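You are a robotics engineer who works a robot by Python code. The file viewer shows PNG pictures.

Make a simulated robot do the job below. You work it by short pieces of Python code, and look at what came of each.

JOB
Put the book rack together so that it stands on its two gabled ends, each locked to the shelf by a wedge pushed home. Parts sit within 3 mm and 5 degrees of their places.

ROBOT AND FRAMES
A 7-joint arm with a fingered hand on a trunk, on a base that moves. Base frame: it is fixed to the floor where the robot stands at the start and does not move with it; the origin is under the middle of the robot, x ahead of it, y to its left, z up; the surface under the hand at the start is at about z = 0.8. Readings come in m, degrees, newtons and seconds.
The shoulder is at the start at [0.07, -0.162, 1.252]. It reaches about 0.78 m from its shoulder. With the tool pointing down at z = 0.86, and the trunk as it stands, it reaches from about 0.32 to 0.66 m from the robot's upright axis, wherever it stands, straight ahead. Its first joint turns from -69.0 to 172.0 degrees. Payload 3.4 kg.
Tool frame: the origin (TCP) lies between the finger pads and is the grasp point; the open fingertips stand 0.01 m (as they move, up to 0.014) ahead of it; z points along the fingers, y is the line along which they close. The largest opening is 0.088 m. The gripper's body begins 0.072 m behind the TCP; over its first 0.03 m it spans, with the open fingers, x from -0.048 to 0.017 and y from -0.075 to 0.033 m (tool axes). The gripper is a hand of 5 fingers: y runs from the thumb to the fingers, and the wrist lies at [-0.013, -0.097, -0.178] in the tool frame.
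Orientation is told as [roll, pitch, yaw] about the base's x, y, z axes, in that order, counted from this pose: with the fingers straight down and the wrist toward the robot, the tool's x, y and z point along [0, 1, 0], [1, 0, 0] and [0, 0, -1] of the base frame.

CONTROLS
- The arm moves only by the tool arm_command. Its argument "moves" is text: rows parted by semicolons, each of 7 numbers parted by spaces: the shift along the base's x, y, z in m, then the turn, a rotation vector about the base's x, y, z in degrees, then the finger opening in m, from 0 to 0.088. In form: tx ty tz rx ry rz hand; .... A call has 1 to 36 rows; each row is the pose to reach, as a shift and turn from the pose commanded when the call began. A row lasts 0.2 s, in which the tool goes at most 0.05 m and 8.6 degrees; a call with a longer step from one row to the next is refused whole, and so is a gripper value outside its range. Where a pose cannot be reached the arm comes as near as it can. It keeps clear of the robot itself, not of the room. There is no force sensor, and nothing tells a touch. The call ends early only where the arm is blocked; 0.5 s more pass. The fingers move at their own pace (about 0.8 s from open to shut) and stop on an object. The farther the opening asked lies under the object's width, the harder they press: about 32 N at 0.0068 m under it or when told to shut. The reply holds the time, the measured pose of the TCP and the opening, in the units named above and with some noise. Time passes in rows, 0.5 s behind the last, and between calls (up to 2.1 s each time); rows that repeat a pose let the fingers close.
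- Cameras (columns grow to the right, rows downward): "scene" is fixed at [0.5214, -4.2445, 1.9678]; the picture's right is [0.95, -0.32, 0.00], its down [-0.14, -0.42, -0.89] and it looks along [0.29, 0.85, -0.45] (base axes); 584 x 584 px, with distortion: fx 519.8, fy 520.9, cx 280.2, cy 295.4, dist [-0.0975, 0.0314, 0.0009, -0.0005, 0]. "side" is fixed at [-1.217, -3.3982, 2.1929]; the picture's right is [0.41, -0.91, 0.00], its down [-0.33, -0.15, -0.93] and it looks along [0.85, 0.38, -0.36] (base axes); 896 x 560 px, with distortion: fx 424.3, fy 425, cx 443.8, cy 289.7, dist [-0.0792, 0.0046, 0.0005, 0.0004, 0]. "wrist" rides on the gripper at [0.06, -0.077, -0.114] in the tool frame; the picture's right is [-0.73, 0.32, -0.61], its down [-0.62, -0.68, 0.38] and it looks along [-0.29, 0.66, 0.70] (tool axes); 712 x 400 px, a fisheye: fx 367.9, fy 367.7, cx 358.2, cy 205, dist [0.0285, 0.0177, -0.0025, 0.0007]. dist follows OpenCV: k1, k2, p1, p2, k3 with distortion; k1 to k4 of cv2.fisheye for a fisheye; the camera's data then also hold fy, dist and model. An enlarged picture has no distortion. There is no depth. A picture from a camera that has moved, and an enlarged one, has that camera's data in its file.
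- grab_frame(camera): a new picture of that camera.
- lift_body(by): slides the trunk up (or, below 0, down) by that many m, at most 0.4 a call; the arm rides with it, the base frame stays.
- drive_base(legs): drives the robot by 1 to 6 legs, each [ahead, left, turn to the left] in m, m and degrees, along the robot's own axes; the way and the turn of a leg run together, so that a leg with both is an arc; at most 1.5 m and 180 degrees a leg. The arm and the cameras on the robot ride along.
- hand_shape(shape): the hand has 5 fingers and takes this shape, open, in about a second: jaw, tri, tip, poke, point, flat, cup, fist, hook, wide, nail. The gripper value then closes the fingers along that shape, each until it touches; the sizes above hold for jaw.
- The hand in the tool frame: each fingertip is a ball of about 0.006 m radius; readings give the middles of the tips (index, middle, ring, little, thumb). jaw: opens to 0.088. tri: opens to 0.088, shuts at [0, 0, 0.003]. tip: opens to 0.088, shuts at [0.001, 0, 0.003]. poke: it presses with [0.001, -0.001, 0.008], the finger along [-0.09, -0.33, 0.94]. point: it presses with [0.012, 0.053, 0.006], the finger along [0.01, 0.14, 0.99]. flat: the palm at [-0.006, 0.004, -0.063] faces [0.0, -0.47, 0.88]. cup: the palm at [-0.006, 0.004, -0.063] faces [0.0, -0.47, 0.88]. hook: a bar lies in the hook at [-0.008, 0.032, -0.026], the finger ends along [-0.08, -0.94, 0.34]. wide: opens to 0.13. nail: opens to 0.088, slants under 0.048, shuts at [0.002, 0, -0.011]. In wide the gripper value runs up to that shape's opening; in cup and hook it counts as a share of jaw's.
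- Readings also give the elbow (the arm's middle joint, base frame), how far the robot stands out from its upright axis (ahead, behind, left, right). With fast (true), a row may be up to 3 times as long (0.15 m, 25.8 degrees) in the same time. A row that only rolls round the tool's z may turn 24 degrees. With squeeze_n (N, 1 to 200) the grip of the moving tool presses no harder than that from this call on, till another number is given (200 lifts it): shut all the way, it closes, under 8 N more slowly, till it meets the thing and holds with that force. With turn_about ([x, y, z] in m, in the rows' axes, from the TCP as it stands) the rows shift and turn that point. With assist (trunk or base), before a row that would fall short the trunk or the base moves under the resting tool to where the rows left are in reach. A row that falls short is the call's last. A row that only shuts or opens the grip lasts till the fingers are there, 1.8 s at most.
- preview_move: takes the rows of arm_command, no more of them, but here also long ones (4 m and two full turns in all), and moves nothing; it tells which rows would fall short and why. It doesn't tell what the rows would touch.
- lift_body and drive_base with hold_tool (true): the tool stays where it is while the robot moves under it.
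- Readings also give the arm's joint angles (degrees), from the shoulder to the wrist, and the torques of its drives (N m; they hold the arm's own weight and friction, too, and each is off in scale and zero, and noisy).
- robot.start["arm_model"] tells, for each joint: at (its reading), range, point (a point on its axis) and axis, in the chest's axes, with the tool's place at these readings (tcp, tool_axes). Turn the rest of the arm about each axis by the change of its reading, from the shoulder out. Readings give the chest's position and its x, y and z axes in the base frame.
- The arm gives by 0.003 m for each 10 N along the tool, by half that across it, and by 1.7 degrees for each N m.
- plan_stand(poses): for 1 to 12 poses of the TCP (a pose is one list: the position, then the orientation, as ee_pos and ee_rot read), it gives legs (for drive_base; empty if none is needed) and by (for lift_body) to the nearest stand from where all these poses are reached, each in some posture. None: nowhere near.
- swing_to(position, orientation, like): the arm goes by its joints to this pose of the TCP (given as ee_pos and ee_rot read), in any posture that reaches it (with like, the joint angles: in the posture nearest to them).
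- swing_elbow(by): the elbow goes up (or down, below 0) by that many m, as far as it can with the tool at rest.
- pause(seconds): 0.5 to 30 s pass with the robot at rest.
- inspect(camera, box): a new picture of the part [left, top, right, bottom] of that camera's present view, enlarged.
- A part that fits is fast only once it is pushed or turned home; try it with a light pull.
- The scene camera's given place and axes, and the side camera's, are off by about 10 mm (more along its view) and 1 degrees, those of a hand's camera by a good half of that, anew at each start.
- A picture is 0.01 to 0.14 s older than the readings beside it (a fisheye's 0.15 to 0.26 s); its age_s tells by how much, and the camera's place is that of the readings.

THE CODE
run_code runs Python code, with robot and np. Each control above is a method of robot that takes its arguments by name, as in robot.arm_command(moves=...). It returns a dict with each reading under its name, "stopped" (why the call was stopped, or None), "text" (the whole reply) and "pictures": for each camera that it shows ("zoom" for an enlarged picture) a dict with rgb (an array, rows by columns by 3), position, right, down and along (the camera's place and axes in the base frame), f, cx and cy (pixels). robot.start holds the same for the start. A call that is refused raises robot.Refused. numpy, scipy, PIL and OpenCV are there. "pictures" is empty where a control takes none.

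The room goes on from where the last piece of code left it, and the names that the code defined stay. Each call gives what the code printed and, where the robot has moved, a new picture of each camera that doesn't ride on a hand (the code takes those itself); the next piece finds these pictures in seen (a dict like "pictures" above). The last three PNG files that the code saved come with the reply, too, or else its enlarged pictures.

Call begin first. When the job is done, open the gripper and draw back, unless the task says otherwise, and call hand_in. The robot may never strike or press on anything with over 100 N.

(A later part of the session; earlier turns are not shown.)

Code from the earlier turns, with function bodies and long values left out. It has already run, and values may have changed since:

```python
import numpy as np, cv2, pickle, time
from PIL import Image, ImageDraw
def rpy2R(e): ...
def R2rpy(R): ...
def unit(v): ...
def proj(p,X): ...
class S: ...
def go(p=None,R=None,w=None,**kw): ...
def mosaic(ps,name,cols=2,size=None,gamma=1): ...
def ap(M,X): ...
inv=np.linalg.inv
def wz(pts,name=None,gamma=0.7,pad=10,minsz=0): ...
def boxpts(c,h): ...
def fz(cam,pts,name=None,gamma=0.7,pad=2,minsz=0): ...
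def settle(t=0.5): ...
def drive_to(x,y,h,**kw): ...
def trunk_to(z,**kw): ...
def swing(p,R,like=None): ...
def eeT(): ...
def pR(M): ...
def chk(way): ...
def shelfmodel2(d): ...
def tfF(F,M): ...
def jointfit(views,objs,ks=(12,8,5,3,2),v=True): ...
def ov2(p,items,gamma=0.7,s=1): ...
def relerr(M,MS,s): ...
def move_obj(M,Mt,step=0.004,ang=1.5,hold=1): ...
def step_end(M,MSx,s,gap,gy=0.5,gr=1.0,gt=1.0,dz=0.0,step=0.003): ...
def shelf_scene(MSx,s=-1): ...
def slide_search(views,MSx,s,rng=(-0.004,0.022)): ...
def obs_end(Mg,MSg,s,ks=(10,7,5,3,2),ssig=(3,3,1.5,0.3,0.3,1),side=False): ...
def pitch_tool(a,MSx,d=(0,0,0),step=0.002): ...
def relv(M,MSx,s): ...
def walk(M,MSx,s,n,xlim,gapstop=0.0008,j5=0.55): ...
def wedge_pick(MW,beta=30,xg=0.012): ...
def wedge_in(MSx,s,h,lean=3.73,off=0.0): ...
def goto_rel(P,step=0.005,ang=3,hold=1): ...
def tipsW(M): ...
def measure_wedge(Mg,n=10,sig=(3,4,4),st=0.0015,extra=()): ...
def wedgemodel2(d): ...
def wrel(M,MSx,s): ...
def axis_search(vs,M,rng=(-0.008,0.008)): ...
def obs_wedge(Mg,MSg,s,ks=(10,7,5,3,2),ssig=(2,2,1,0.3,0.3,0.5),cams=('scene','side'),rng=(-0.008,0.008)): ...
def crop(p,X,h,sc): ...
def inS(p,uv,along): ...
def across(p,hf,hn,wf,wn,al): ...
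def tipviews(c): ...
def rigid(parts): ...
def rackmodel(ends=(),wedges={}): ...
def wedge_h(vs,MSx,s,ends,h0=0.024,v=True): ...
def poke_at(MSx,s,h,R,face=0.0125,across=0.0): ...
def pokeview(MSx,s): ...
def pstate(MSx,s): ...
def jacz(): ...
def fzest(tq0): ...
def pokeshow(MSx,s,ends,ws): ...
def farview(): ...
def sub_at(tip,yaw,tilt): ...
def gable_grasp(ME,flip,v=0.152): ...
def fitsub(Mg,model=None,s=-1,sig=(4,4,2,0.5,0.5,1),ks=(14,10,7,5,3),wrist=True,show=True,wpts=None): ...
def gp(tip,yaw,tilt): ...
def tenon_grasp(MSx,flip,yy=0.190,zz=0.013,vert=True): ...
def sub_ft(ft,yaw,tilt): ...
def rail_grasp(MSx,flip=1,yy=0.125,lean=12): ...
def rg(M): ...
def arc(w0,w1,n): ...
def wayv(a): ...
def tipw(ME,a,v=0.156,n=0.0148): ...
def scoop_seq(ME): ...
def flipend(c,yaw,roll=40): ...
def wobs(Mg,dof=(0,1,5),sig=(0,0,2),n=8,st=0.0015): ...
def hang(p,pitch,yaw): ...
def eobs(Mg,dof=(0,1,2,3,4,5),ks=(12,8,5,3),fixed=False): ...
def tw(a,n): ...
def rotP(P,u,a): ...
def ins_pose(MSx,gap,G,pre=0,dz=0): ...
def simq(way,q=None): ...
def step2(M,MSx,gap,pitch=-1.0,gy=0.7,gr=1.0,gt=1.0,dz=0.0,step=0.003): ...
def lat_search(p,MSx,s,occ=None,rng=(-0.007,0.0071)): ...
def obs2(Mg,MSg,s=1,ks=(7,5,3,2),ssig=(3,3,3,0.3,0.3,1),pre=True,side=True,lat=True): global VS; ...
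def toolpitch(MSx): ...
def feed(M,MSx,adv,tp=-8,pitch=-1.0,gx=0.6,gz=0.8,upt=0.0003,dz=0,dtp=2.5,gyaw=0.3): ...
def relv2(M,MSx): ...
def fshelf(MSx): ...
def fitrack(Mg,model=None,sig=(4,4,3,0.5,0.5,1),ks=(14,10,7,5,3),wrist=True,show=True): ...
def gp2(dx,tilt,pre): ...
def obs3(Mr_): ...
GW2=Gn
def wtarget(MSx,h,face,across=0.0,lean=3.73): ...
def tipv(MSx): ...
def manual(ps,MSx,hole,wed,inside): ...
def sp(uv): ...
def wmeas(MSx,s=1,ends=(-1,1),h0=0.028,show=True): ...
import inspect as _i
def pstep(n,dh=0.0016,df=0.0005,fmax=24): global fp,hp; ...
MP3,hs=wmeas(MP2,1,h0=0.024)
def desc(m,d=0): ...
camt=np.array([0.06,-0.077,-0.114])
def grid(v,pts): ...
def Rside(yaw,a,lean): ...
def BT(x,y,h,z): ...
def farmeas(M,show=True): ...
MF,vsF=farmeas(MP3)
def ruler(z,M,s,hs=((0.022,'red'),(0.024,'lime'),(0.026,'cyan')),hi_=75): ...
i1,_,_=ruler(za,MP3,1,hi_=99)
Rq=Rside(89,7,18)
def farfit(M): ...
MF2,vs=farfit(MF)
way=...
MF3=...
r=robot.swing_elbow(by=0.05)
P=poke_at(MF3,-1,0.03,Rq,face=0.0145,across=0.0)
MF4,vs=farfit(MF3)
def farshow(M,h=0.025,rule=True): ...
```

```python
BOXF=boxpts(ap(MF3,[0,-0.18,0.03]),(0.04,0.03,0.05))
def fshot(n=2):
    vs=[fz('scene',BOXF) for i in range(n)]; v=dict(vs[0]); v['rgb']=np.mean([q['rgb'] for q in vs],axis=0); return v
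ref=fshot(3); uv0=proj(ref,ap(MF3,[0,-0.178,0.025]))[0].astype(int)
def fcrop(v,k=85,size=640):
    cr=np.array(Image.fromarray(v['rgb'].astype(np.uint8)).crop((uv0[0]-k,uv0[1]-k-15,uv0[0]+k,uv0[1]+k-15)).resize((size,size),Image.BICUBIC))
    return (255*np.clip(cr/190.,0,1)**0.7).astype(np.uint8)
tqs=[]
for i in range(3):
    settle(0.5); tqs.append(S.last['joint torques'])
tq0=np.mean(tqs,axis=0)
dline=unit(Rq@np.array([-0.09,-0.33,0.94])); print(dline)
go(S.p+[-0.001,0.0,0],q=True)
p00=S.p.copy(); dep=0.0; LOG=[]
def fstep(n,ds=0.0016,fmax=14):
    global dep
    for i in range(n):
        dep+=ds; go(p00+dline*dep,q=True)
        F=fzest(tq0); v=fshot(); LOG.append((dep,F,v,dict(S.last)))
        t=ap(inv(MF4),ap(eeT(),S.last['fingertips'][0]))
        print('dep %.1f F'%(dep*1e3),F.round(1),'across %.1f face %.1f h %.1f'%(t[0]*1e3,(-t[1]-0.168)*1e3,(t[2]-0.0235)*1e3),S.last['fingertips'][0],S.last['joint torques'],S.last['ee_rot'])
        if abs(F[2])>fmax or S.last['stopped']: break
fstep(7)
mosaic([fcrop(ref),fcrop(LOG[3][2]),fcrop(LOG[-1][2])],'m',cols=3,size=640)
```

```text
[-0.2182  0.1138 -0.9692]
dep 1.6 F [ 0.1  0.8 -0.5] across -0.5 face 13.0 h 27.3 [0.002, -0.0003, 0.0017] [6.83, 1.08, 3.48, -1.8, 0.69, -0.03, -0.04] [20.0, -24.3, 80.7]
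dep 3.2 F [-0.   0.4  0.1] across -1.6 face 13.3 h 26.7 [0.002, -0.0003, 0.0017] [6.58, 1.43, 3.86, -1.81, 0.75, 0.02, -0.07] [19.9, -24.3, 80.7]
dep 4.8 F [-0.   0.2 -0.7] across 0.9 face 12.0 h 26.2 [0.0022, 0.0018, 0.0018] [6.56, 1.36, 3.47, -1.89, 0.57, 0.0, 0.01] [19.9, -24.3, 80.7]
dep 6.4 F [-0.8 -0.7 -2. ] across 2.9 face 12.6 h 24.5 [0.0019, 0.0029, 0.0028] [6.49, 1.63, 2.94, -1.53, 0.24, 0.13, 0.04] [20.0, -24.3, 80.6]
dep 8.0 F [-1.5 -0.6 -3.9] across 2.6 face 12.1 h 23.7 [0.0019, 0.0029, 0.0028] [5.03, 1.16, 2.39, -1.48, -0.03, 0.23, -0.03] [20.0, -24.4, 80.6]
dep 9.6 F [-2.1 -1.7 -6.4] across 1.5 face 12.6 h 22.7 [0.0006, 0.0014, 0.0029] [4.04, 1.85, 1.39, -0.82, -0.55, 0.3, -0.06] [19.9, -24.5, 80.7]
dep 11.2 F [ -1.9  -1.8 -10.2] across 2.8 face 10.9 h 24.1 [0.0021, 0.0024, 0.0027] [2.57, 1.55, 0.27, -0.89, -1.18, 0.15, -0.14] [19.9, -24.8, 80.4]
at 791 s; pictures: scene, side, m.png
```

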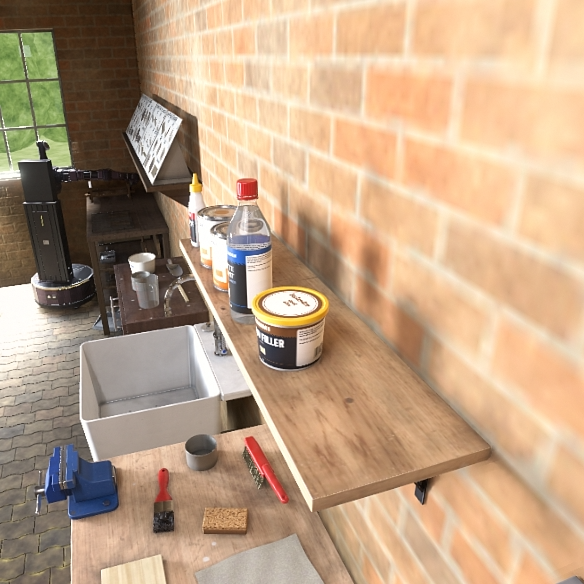

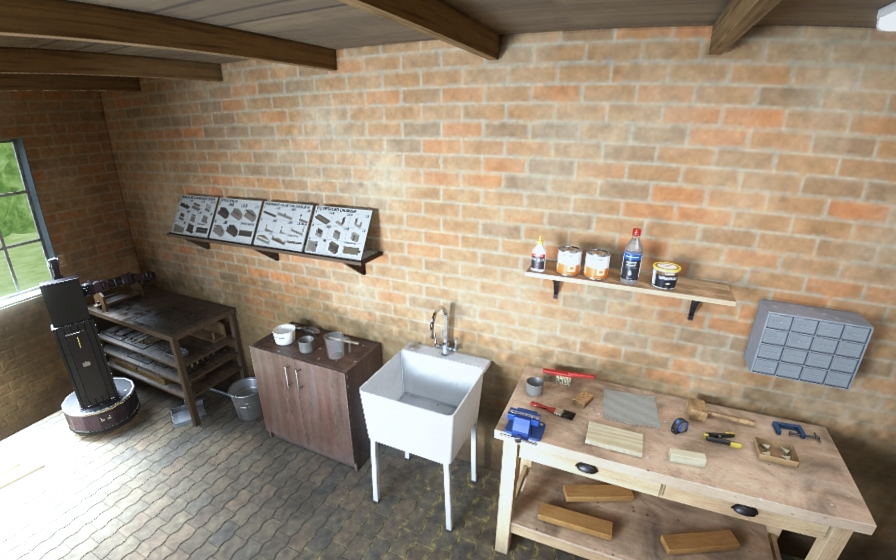

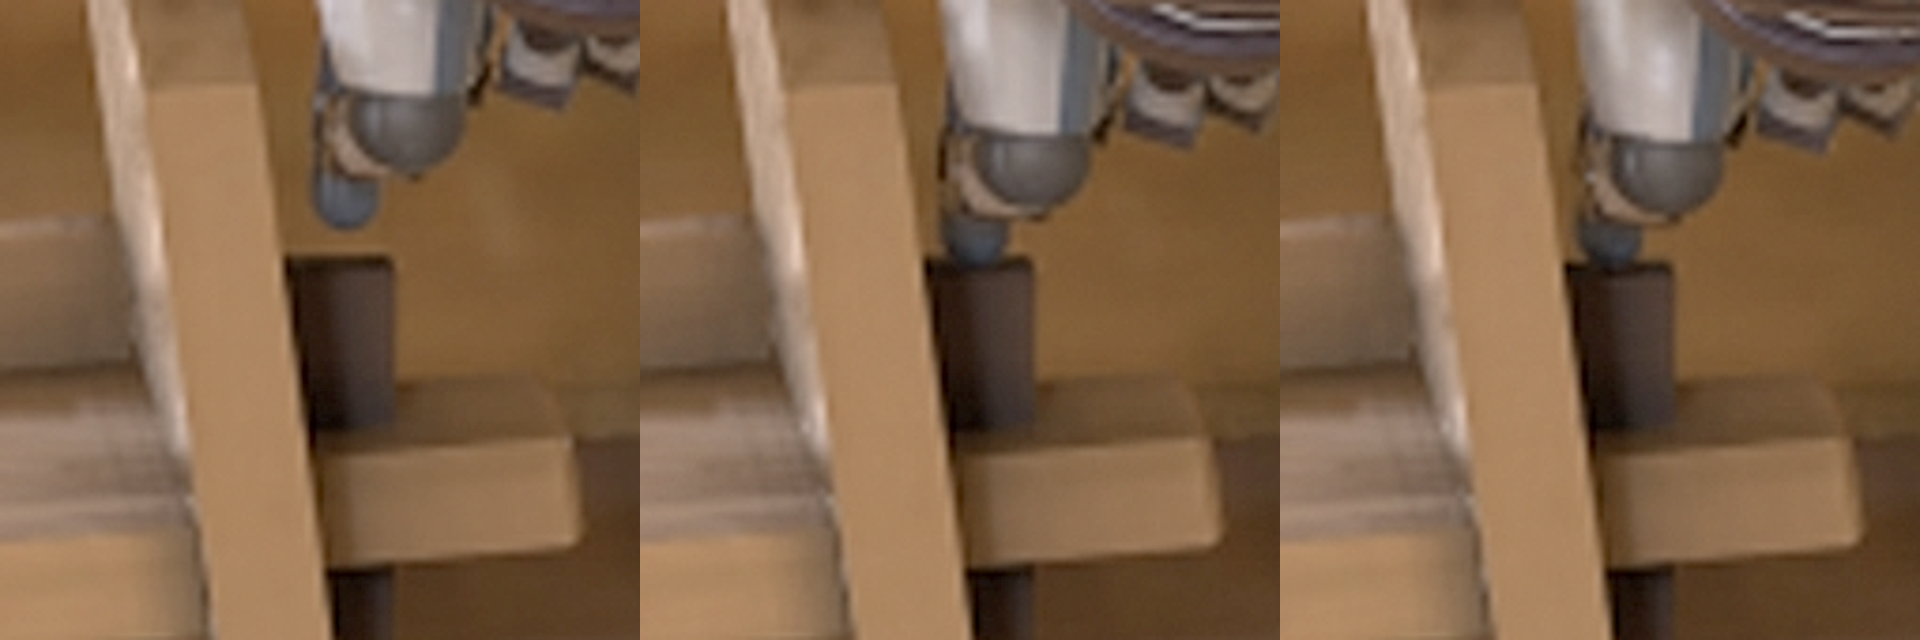

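```python
def topedge(v):
    g=v['rgb'].astype(float).sum(2); x0=int(uv0[0]-85+372/640*170); y0=int(uv0[1]-100+257/640*170)
    pr=g[y0-5:y0+10,x0+1:x0+4].mean(1); hi=pr[:2].mean(); lo=pr[-3:].mean()
    top=np.clip((pr-lo)/(hi-lo),0,1).sum()
    x1=int(uv0[0]-85+450/640*170); y1=int(uv0[1]-100+556/640*170)
    pr=g[y1-6:y1+7,x1-8:x1+8].mean(1); hi=pr[:2].mean(); lo=pr[-2:].mean(); ten=np.clip((pr-lo)/(hi-lo),0,1).sum()
    return top/1.5,ten/1.5
t0=np.array(topedge(ref))
p00=p00+dline*dep; d_old=dep; dline=unit(np.array([-0.2,0.16,-0.965])); p00=p00-dline*dep
fstep(5,fmax=21)
for dd,F,v,_ in LOG: print('%.1f  Fz %.1f  wedge down %.2f tenon %.2f'%(dd*1e3,-F[2],*(np.array(topedge(v))-t0)))
mosaic([fcrop(ref),fcrop(LOG[-3][2]),fcrop(LOG[-1][2])],'m',cols=3,size=640)
```

```text
dep 12.8 F [ -1.4  -3.1 -12.4] across -0.9 face 9.9 h 24.2 [0.0028, -0.0012, 0.0008] [1.36, 2.25, -0.56, -1.12, -1.68, 0.04, -0.21] [20.0, -24.8, 80.6]
dep 14.4 F [ -1.4  -4.5 -15.4] across 0.3 face 9.2 h 23.8 [0.0029, -0.0028, 0.0016] [-0.2, 2.55, -1.86, -1.46, -2.3, 0.0, -0.34] [20.0, -24.9, 80.4]
dep 16.0 F [ -3.6  -3.1 -19.5] across 0.1 face 9.0 h 23.7 [0.0029, -0.0028, 0.0016] [-1.74, 1.25, -2.8, -0.08, -2.82, 0.25, -0.37] [20.1, -25.1, 80.3]
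dep 17.6 F [ -3.2  -3.4 -19.9] across 0.1 face 9.0 h 23.7 [0.0029, -0.0028, 0.0016] [-0.88, 1.25, -3.03, -0.24, -2.97, 0.18, -0.31] [20.1, -25.1, 80.3]
dep 19.2 F [ -2.9  -3.  -23.9] across -2.5 face 9.4 h 24.1 [0.0019, -0.0039, 0.0015] [-2.67, 1.53, -4.32, 0.58, -3.55, -0.04, -0.33] [19.9, -25.1, 80.1]
1.6  Fz 0.5  wedge down 0.04 tenon -0.00
3.2  Fz -0.1  wedge down 0.05 tenon 0.02
4.8  Fz 0.7  wedge down 0.04 tenon -0.02
6.4  Fz 2.0  wedge down 0.08 tenon -0.04
8.0  Fz 3.9  wedge down 0.31 tenon -0.00
9.6  Fz 6.4  wedge down 0.54 tenon -0.00
11.2  Fz 10.2  wedge down 0.74 tenon 0.00
12.8  Fz 12.4  wedge down 1.57 tenon 0.14
14.4  Fz 15.4  wedge down 1.56 tenon 0.16
16.0  Fz 19.5  wedge down 1.64 tenon 0.17
17.6  Fz 19.9  wedge down 1.66 tenon 0.17
19.2  Fz 23.9  wedge down 1.70 tenon 0.18
at 794 s; pictures: scene, side, m.png
```

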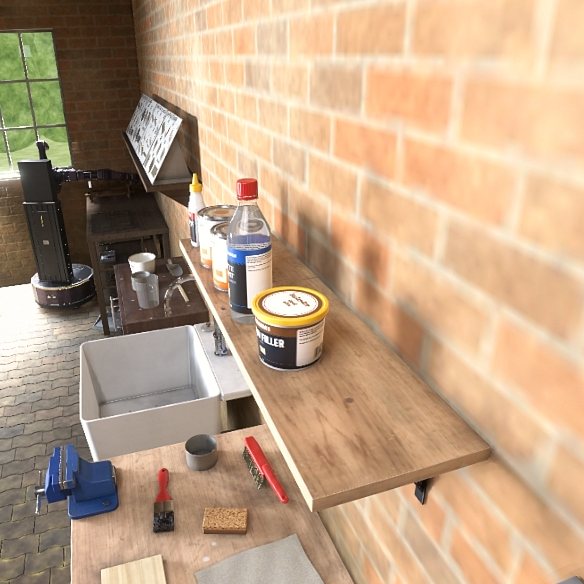

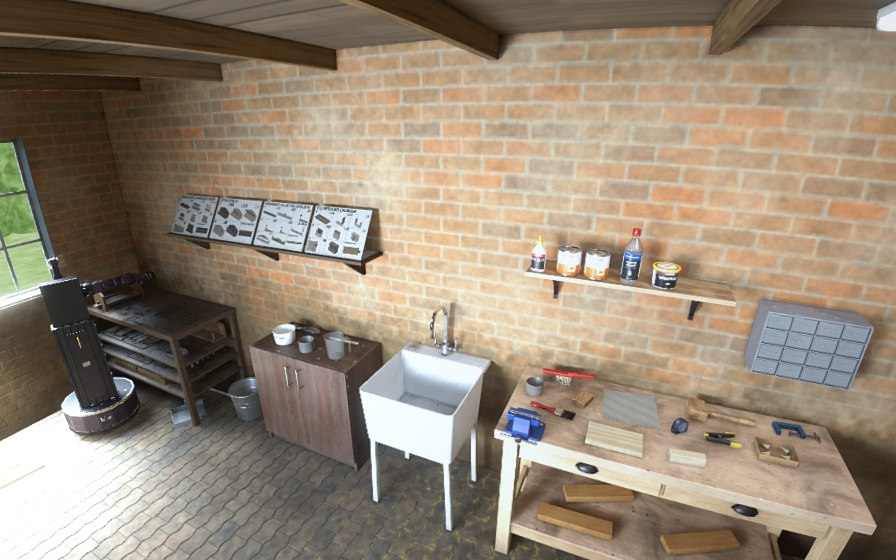

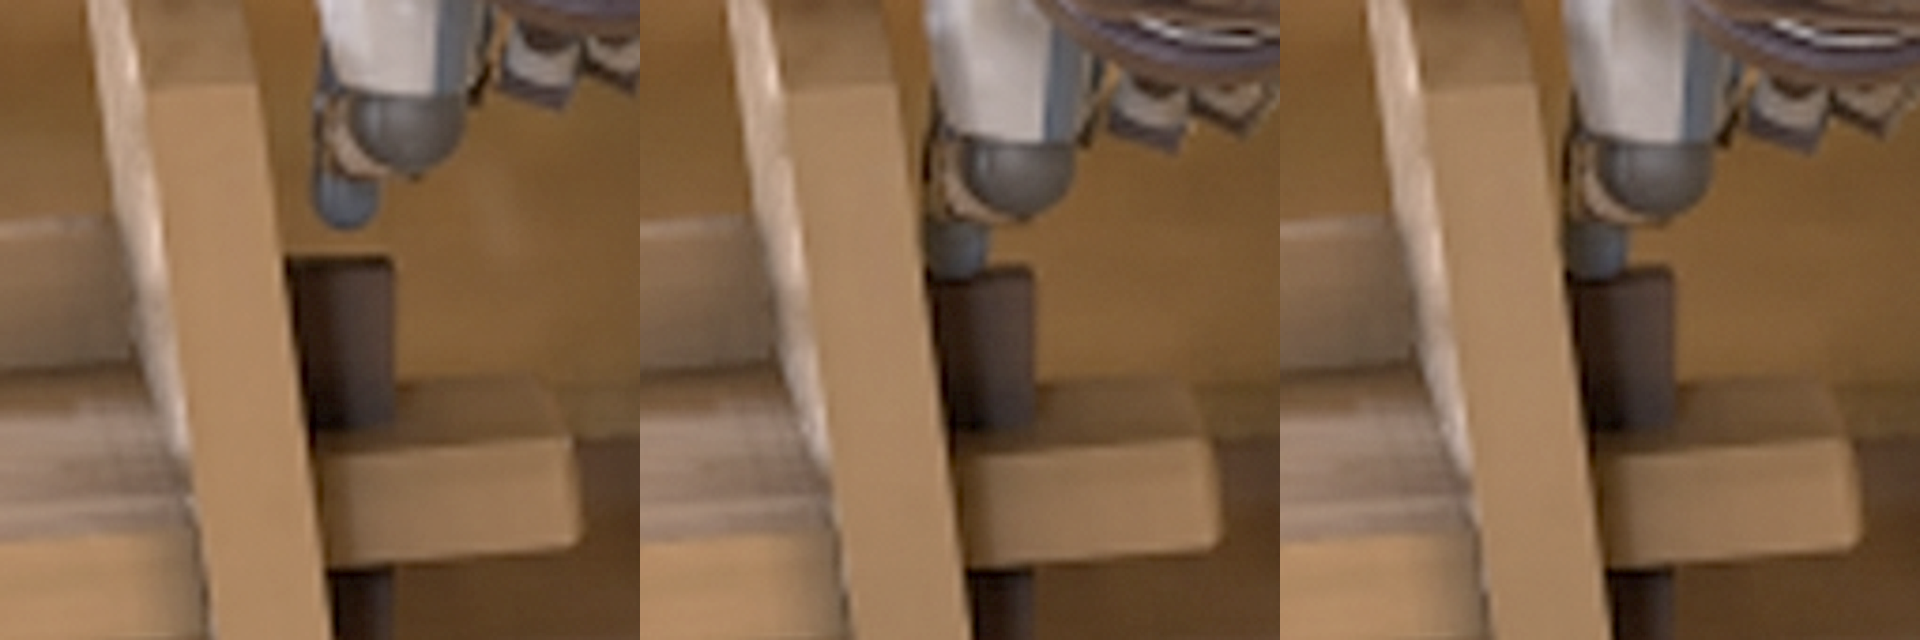

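```python
for dd in (0.014,0.009,0.004,-0.003):
    go(p00+dline*dd,step=0.003,q=True); v=fshot(); print(fzest(tq0).round(1),(np.array(topedge(v))-t0).round(2))
go(*pR(poke_at(MF4,-1,0.043,Rq,face=0.018,across=-0.003)),step=0.008)
settle(2)
v=fshot(3); print((np.array(topedge(v))-t0).round(2))
mosaic([fcrop(ref),fcrop(v)],'m',cols=2,size=640)
```

```text
[ -0.7  -4.1 -16.6] [1.62 0.16]
[ 0.5 -3.8 -9.6] [1.6  0.17]
[ 0.5 -0.3 -0.3] [1.64 0.06]
[-0.7  1.  -0.4] [1.56 0.08]
t 797.6 pos [0.7438, 0.449, 0.9132] rot [19.8, -24.1, 80.5] w 0.0001 stop None 
  q [85.8, 76.0, -105.7, 35.2, -7.8, 68.1, 106.9] tq [7.31, 0.47, 3.57, -1.76, 0.65, 0.08, -0.01] elb [0.546, 0.1973, 1.0736] base [0.0601, 0.1999, 68.8] chest [0.0624, 0.1999, 1.0868]
  err mm [ 0.7488  0.172  -1.2585] deg [-0.2349  0.019  -0.0091]
[1.58 0.08]
at 800 s; pictures: scene, side, m.png
```

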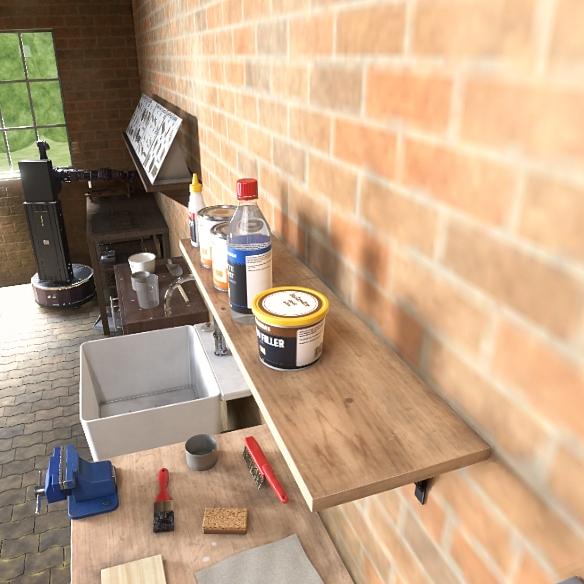

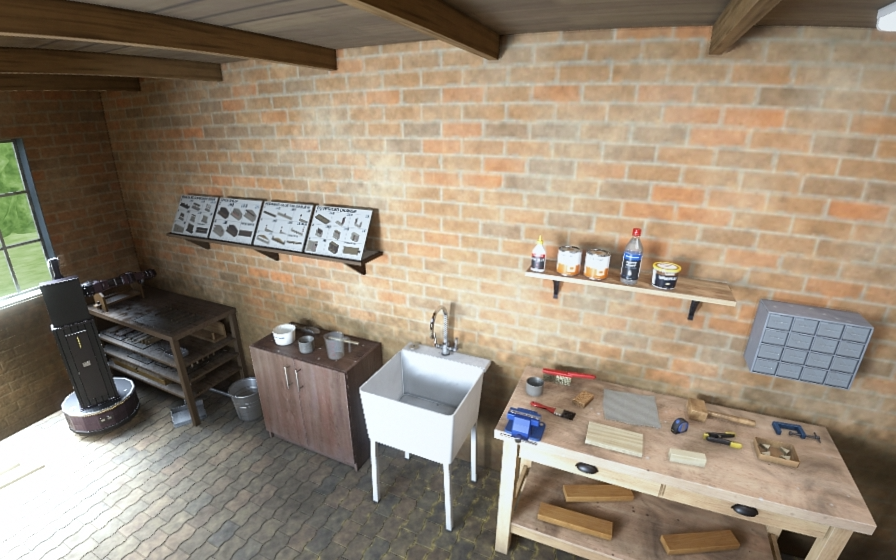

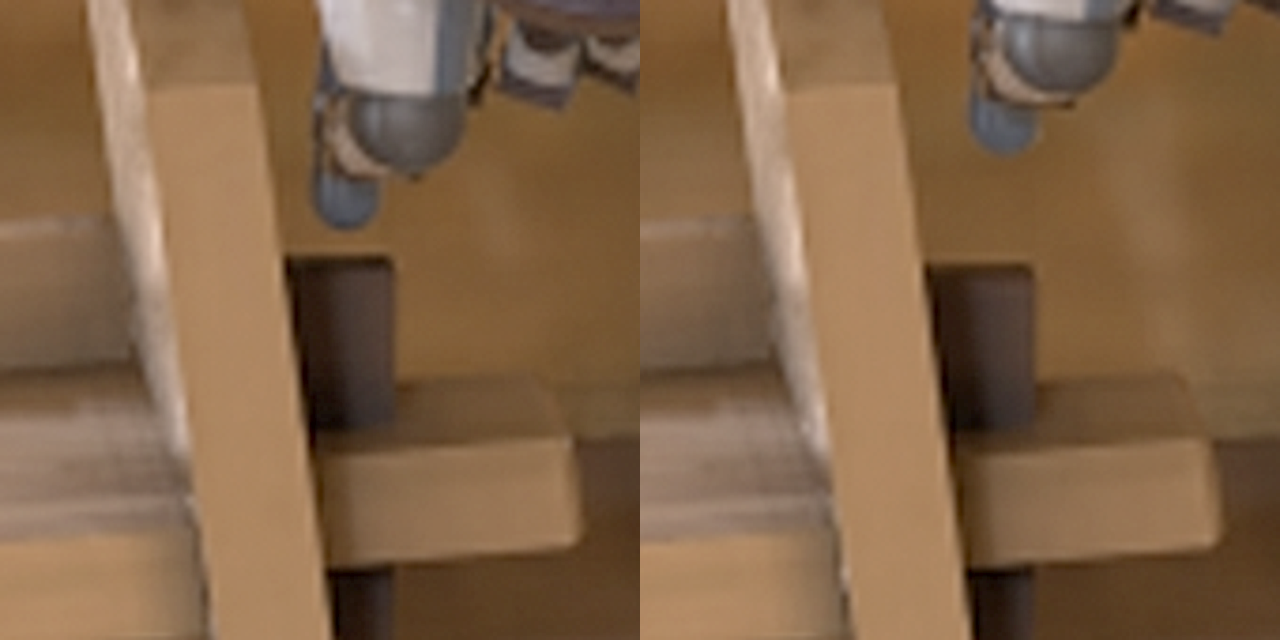

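```python
go(*pR(poke_at(MF4,-1,0.05,Rq,face=0.021,across=-0.06)),step=0.015,q=True)
go(*pR(poke_at(MF4,-1,0.05,Rq,face=0.022,across=-0.115)),step=0.02)
Rl2=rpy2R([0,-30,68])
way=[([0.79,0.325,0.93],rpy2R([8,-28,73])),([0.835,0.33,0.93],Rl2)]
if chk(way):
    go(*way[0],step=0.025,q=True); go(*way[1],step=0.025)
settle(0.5)
c=ap(MF,[0,-0.178,0.02])
zs=[wz(boxpts(c,(0.012,0.012,0.028)),pad=2) for i in range(3)]
z2=dict(zs[0]); z2['rgb']=np.mean([q['rgb'] for q in zs],axis=0).astype(np.uint8)
MF5,_=farmeas(MF,show=False)
i2,_,_=ruler(z2,MF5,-1,hi_=90)
Image.fromarray(np.hstack([i1,i2])).save('m.png')
for s in (-1,1):
    for k,hw in enumerate(((0.03,0.02,0.05),(0.05,0.04,0.06))):
        c=ap(MP3,[0,s*0.18,0.01]); v=fz('scene',boxpts(c,hw))
        (Mf,),vs=jointfit([v],[(MP3,rackmodel((-1,1)),(0,s*0.18,0.009),(3,1,3,0.2,0.2,0.3))],ks=(10,7,5,3),v=False)
        print(s,end=' '); wedge_h(vs,Mf,s,(-1,1),h0=0.024)
```

```text
t 801.8 pos [0.7482, 0.3368, 0.9222] rot [19.7, -24.1, 80.4] w 0.0001 stop None 
  q [84.5, 88.0, -103.8, 36.3, -9.0, 78.1, 102.8] tq [4.32, 1.39, 3.81, -2.01, 0.62, 0.11, 0.01] elb [0.5374, 0.1322, 1.0782] base [0.0601, 0.1999, 68.8] chest [0.0624, 0.1994, 1.0868]
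  err mm [ 1.1956 -0.0246  0.7703] deg [-0.25   -0.0707 -0.1501]
every row is in reach
t 804.5 pos [0.8344, 0.3322, 0.9295] rot [-0.1, -29.7, 67.9] w 0.0001 stop None 
  q [85.3, 93.2, -100.5, 45.9, -11.1, 46.8, 97.2] tq [2.87, 1.68, 4.11, -0.98, 0.64, -0.23, 0.0] elb [0.5258, 0.1038, 1.0826] base [0.0601, 0.1999, 68.8] chest [0.0623, 0.1994, 1.0868]
  err mm [-0.6  2.2 -0.5] deg [-0.3106  0.0322 -0.1498]
wedge head above tenon 23.2 mm (score 28)
wedge head above tenon 24.5 mm (score 48)
-1 wedge head above tenon 24.6 mm (score 46)
-1 wedge head above tenon 24.5 mm (score 45)
1 wedge head above tenon 25.4 mm (score 48)
1 wedge head above tenon 25.2 mm (score 48)
at 805 s; pictures: scene, side, m.png
```

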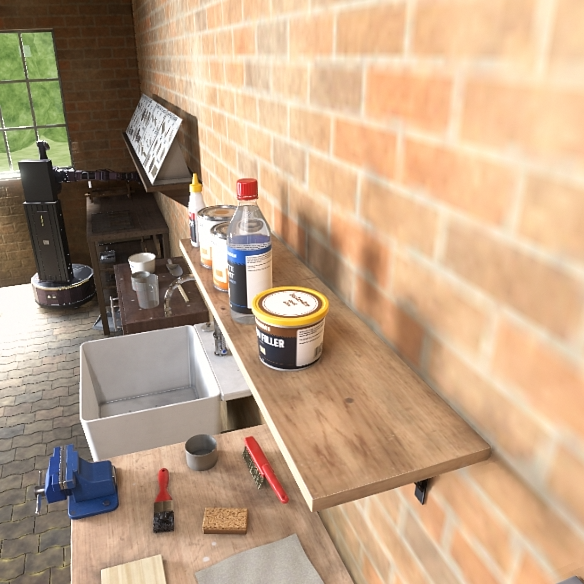

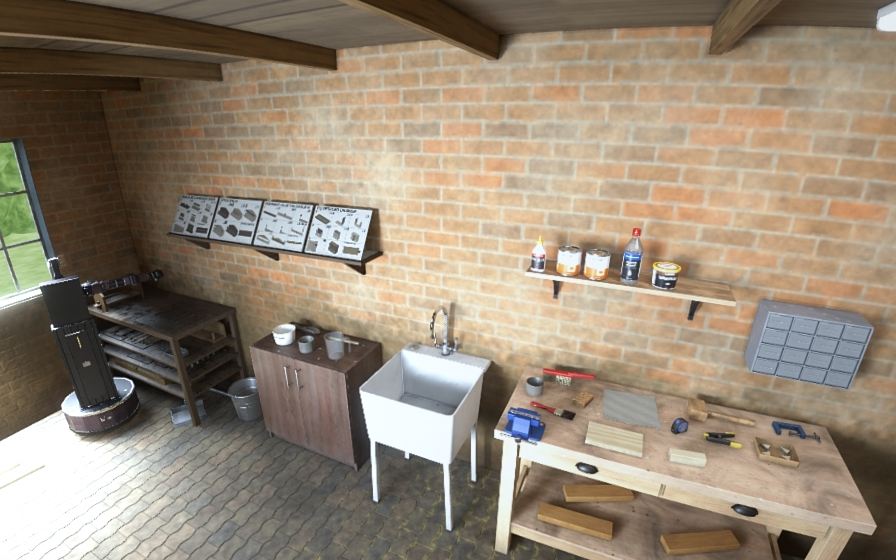

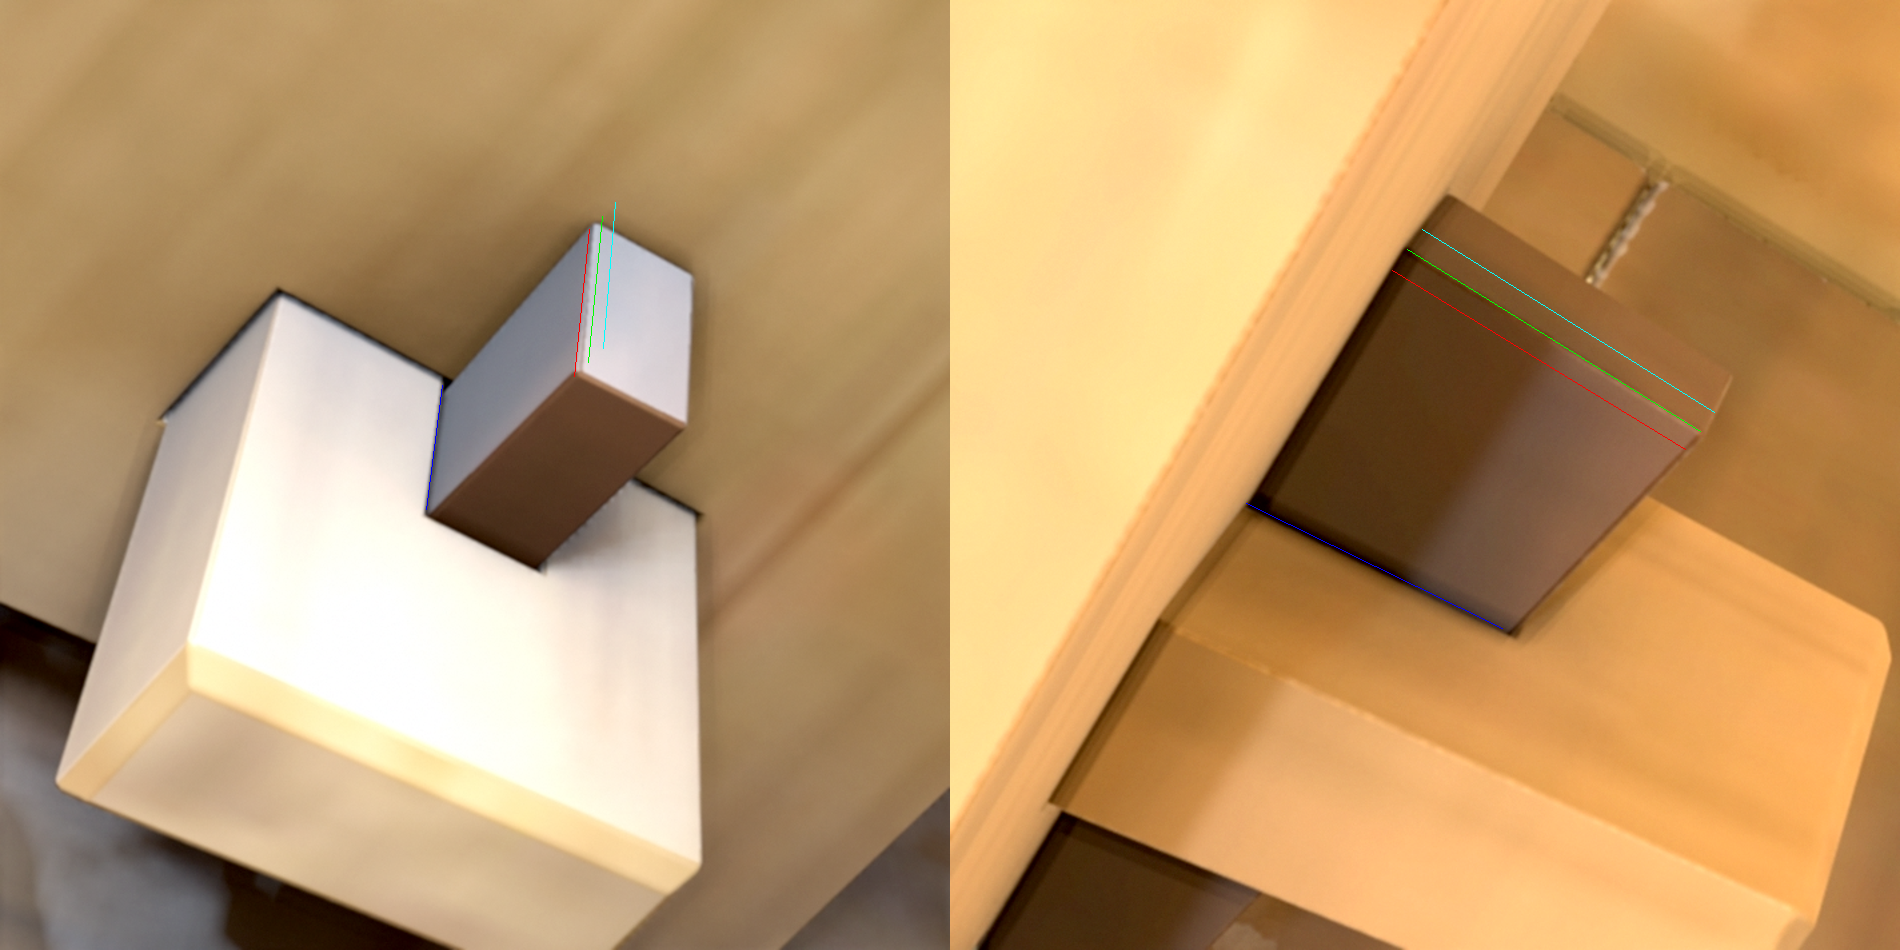

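```python
cam1=np.array(z2['position']); print(cam1, ap(inv(MF5),cam1))
go([0.78,0.27,0.99],Rl2,step=0.03,q=True)
trunk_to(1.20)
drive_to(-0.13,0.12,69)
loc=ap(inv(MF5),cam1)*[1,-1,1]; camw=ap(MP3,loc); print(camw)
Rl3=rpy2R([0,-30,68]); pl3=camw-Rl3@camt; print(pl3)
way=[(pl3+[0,-0.03,0.08],Rl3),(pl3,Rl3)]; print(chk(way))
```

```text
[0.7311 0.2406 0.9891] [-0.2151 -0.1777  0.1445]
t 811.4 pos [0.5945, 0.1895, 1.1064] rot [0.0, -29.8, 68.0] w 0.0001 stop None 
  q [84.8, 112.4, -85.6, 70.4, -31.5, 46.2, 114.7] tq [-0.21, 1.79, 5.48, -0.56, 0.5, -0.33, 0.0] elb [0.2903, -0.065, 1.2118] base [-0.1252, 0.1162, 68.7] chest [-0.1237, 0.1182, 1.2016]
[0.3767 0.2412 0.9901]
[0.4787 0.3334 0.9298]
every row is in reach
True
at 811 s; pictures: scene, side
```

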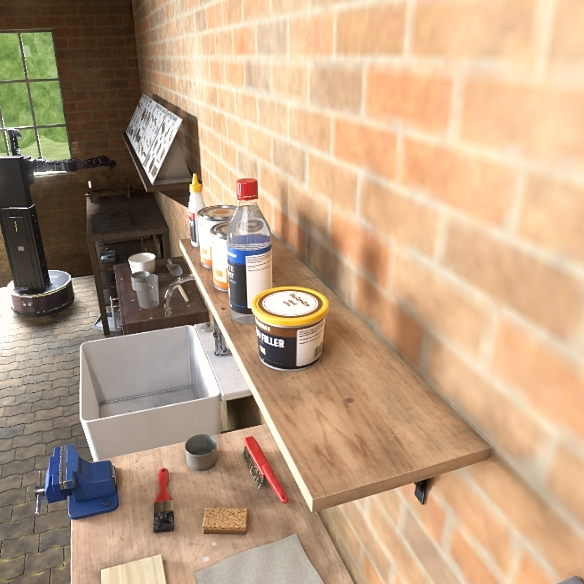

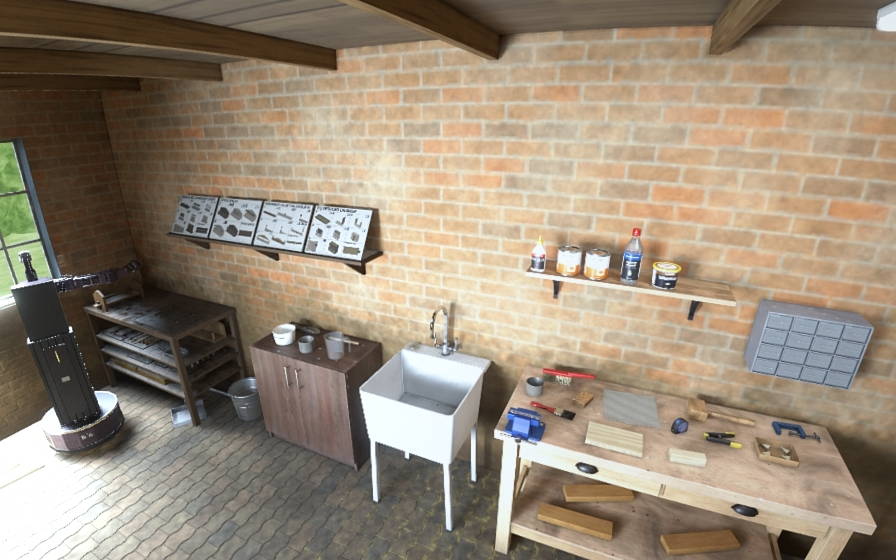

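```python
go(*way[0],step=0.03,q=True); go(*way[1],step=0.02)
settle(0.5)
c=ap(MP3,[0,0.178,0.02]); z=wz(boxpts(c,(0.035,0.045,0.05)),pad=4); vs=[z]+[fz('scene',boxpts(c,(0.05,0.04,0.06)))]
(MN5,),vs=jointfit(vs,[(MP3,rackmodel((-1,1)),(0,0.18,0.009),(3,3,3,0.3,0.3,0.5))],ks=(14,10,7,5,3),v=False)
print([wedge_h([v],MN5,1,(-1,1),h0=0.024) for v in vs])
zs=[wz(boxpts(c,(0.012,0.012,0.028)),pad=2) for i in range(3)]
z3=dict(zs[0]); z3['rgb']=np.mean([q['rgb'] for q in zs],axis=0).astype(np.uint8)
i3,Mz3,zz3=ruler(z3,MN5,1,hi_=95); i2,Mz2,zz2=ruler(z2,MF5,-1,hi_=90)
print(ap(inv(Mz3),np.array(zz3['position'])),ap(inv(Mz2),np.array(zz2['position'])))
Image.fromarray(np.hstack([i3,i2])).save('m.png')
```

```text
t 814.7 pos [0.4783, 0.3358, 0.932] rot [0.1, -29.7, 68.0] w 0.0001 stop None 
  q [116.1, 107.7, -140.5, 100.6, -30.2, 0.0, 106.8] tq [2.64, -5.36, 5.66, 0.33, 0.06, -0.18, -0.02] elb [0.3079, -0.0372, 1.1475] base [-0.1252, 0.1162, 68.7] chest [-0.1239, 0.1186, 1.2016]
  err mm [-0.3822  2.3589  2.1687] deg [-0.2457  0.1928  0.0498]
wedge head above tenon 24.3 mm (score 56)
wedge head above tenon 23.8 mm (score 55)
[np.float64(0.024320786966113905), np.float64(0.023826417220644665)]
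[-0.2099  0.179   0.1443] [-0.2147 -0.1779  0.1442]
at 815 s; pictures: scene, side, m.png
```

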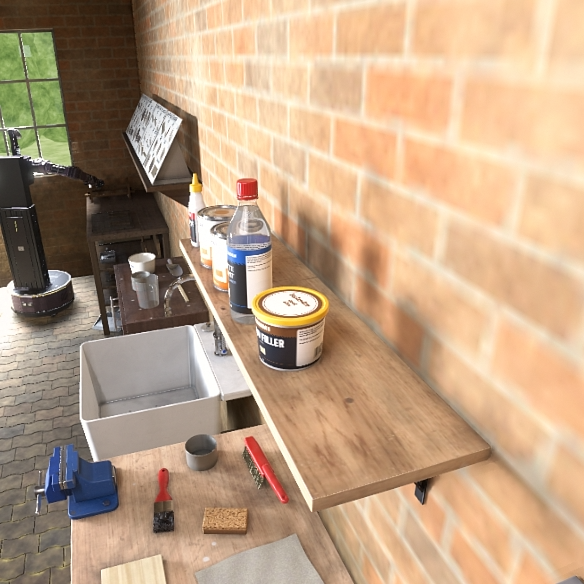

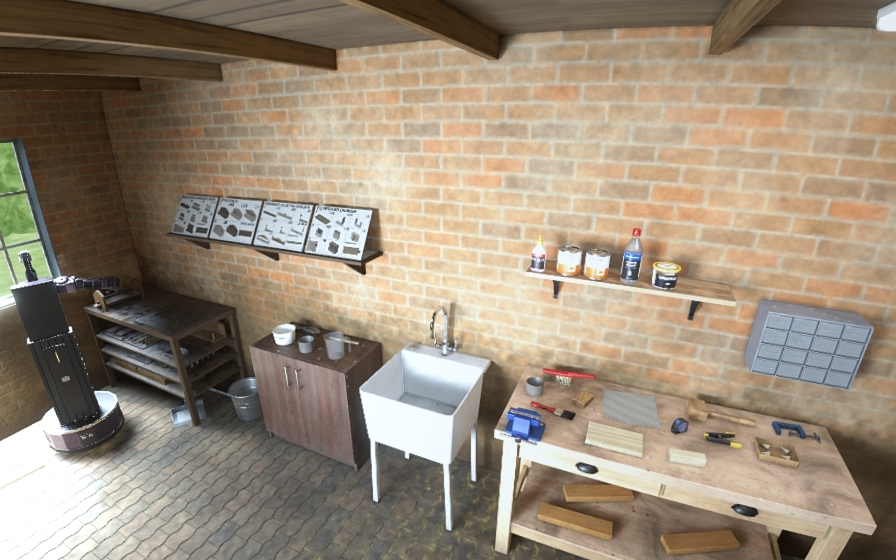

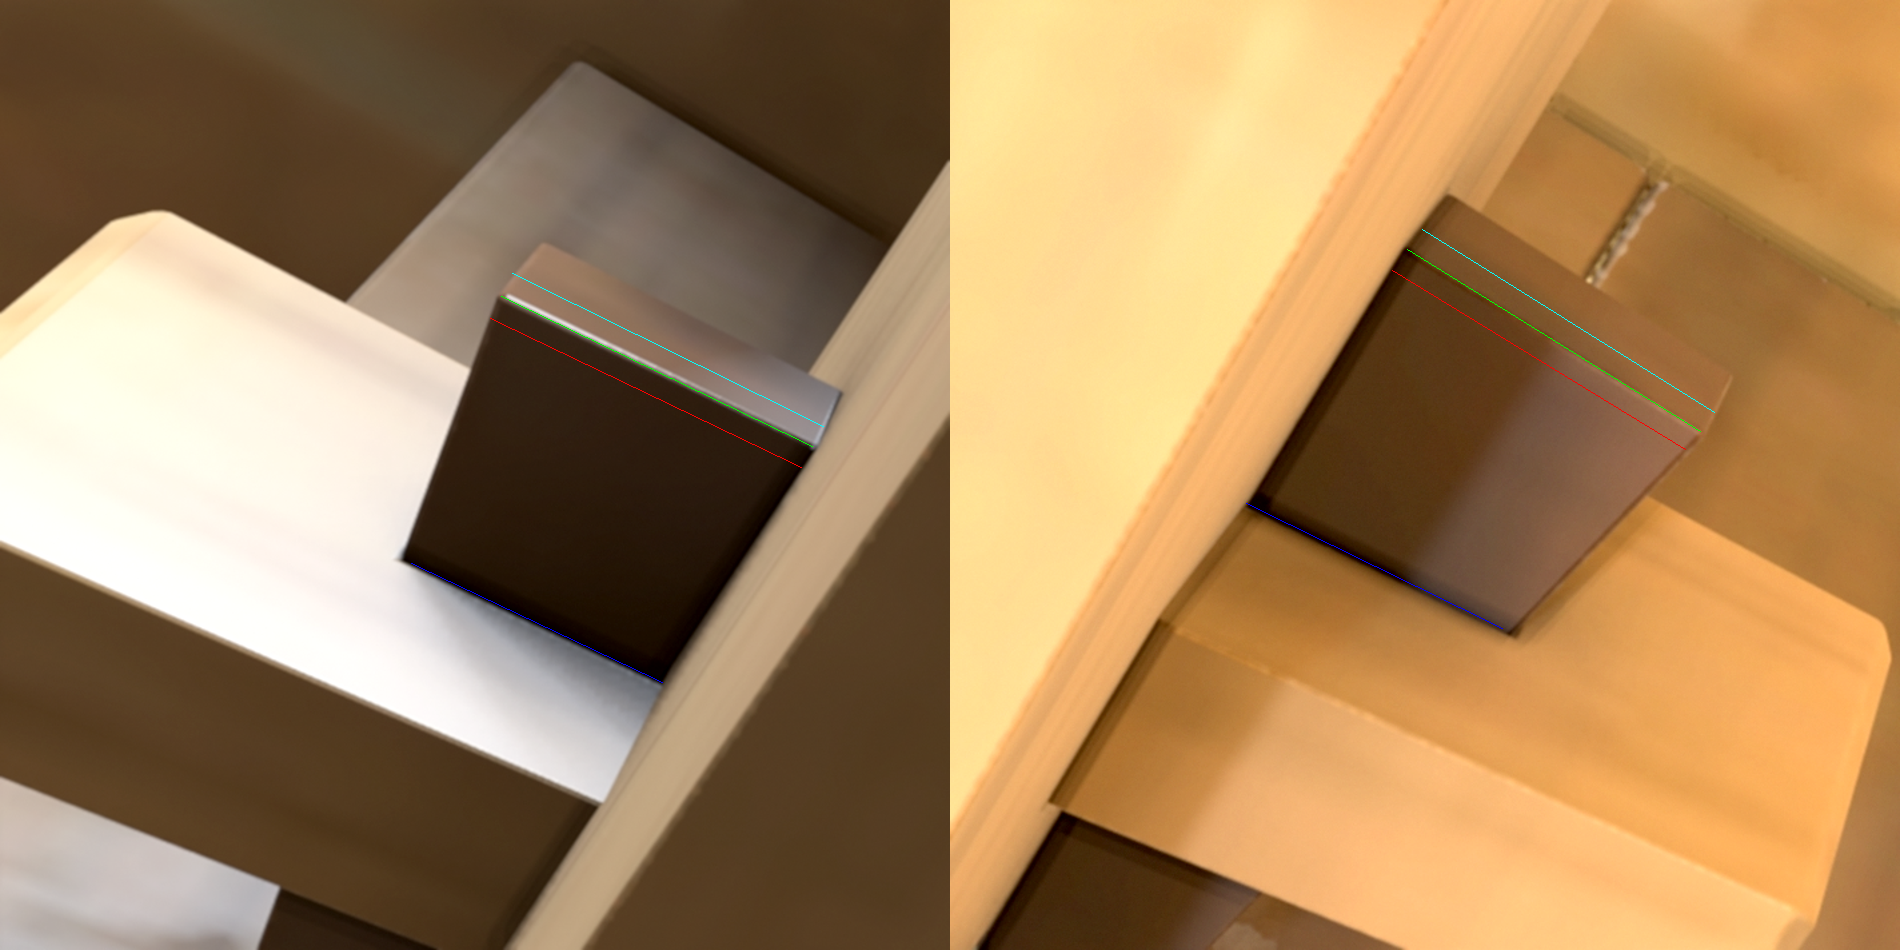

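```python
go(pl3+[0,-0.06,0.10],Rl3,step=0.03,q=True)
print(GW2.round(4)); print('TCP in wedge frame',inv(GW2)[:3,3])
for h in (0.024,0.028):
    P=wedge_in(MN5,1,h)@inv(GW2); print(P[:3,3],R2rpy(P[:3,:3]),ap(inv(MN5),P[:3,3])-[0,0.168,0.0175])
print(P[:3,:3].round(2))
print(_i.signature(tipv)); print(S.last['joint angles'])
```

```text
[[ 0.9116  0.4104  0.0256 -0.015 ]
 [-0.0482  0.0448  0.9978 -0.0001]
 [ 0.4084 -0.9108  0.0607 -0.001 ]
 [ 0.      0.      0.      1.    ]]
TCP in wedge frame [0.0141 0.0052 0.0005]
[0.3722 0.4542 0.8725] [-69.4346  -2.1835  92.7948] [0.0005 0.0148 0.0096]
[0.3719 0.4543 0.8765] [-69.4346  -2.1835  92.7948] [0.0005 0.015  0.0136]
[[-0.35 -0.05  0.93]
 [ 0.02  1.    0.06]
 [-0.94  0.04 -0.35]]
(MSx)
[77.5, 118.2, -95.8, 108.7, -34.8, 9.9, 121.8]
at 817 s; pictures: scene, side
```

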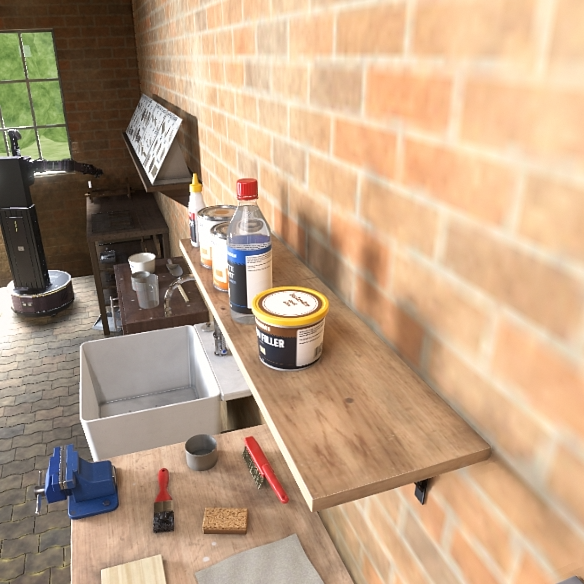

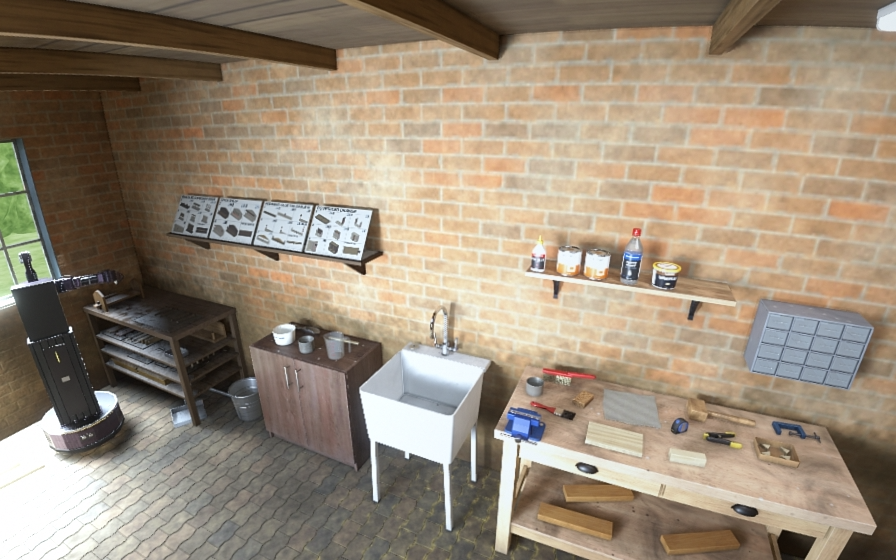

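```python
trunk_to(1.38)
drive_to(-0.145,0.084,64.8)
r=robot.hand_shape(shape='tip'); S.last=r; S.w=r['width']
Rk=rpy2R([-69.5,-2.2,92.6])
swing([0.28,0.38,1.12],Rk,like=[5,35,-35,120,-43,-65,0])
go(w=0.034)
```

```text
t 822.3 pos [0.4693, 0.2002, 1.2157] rot [0.0, -29.6, 64.2] w 0.0001 stop None 
  q [77.0, 118.4, -95.1, 109.0, -35.8, 10.0, 123.1] tq [0.15, 2.7, 5.49, -0.54, 0.16, -0.44, -0.02] elb [0.2399, -0.1473, 1.3997] base [-0.1478, 0.0866, 65.2] chest [-0.1435, 0.0836, 1.3779]
t 826.6 pos [0.2785, 0.3801, 1.1211] rot [-69.5, -2.2, 92.8] w 0.0856 stop None 
  q [-0.1, 35.9, -26.7, 133.0, -33.9, -76.2, -12.1] tq [5.13, 4.92, 2.69, 3.73, -0.65, 0.31, 0.02] elb [0.1946, 0.0316, 1.1163] base [-0.1478, 0.0866, 65.2] chest [-0.1457, 0.0854, 1.3769]
t 828.4 pos [0.2785, 0.3802, 1.1211] rot [-69.5, -2.2, 92.8] w 0.0331 stop None 
  q [-0.1, 35.9, -26.7, 133.0, -33.9, -76.2, -12.1] tq [4.68, 4.37, 3.0, 3.54, -0.65, 0.26, 0.0] elb [0.1946, 0.0316, 1.1163] base [-0.1478, 0.0866, 65.2] chest [-0.1457, 0.0854, 1.3769]
  err mm [0.  0.1 0. ] deg [0. 0. 0.]
at 828 s; pictures: scene, side
```

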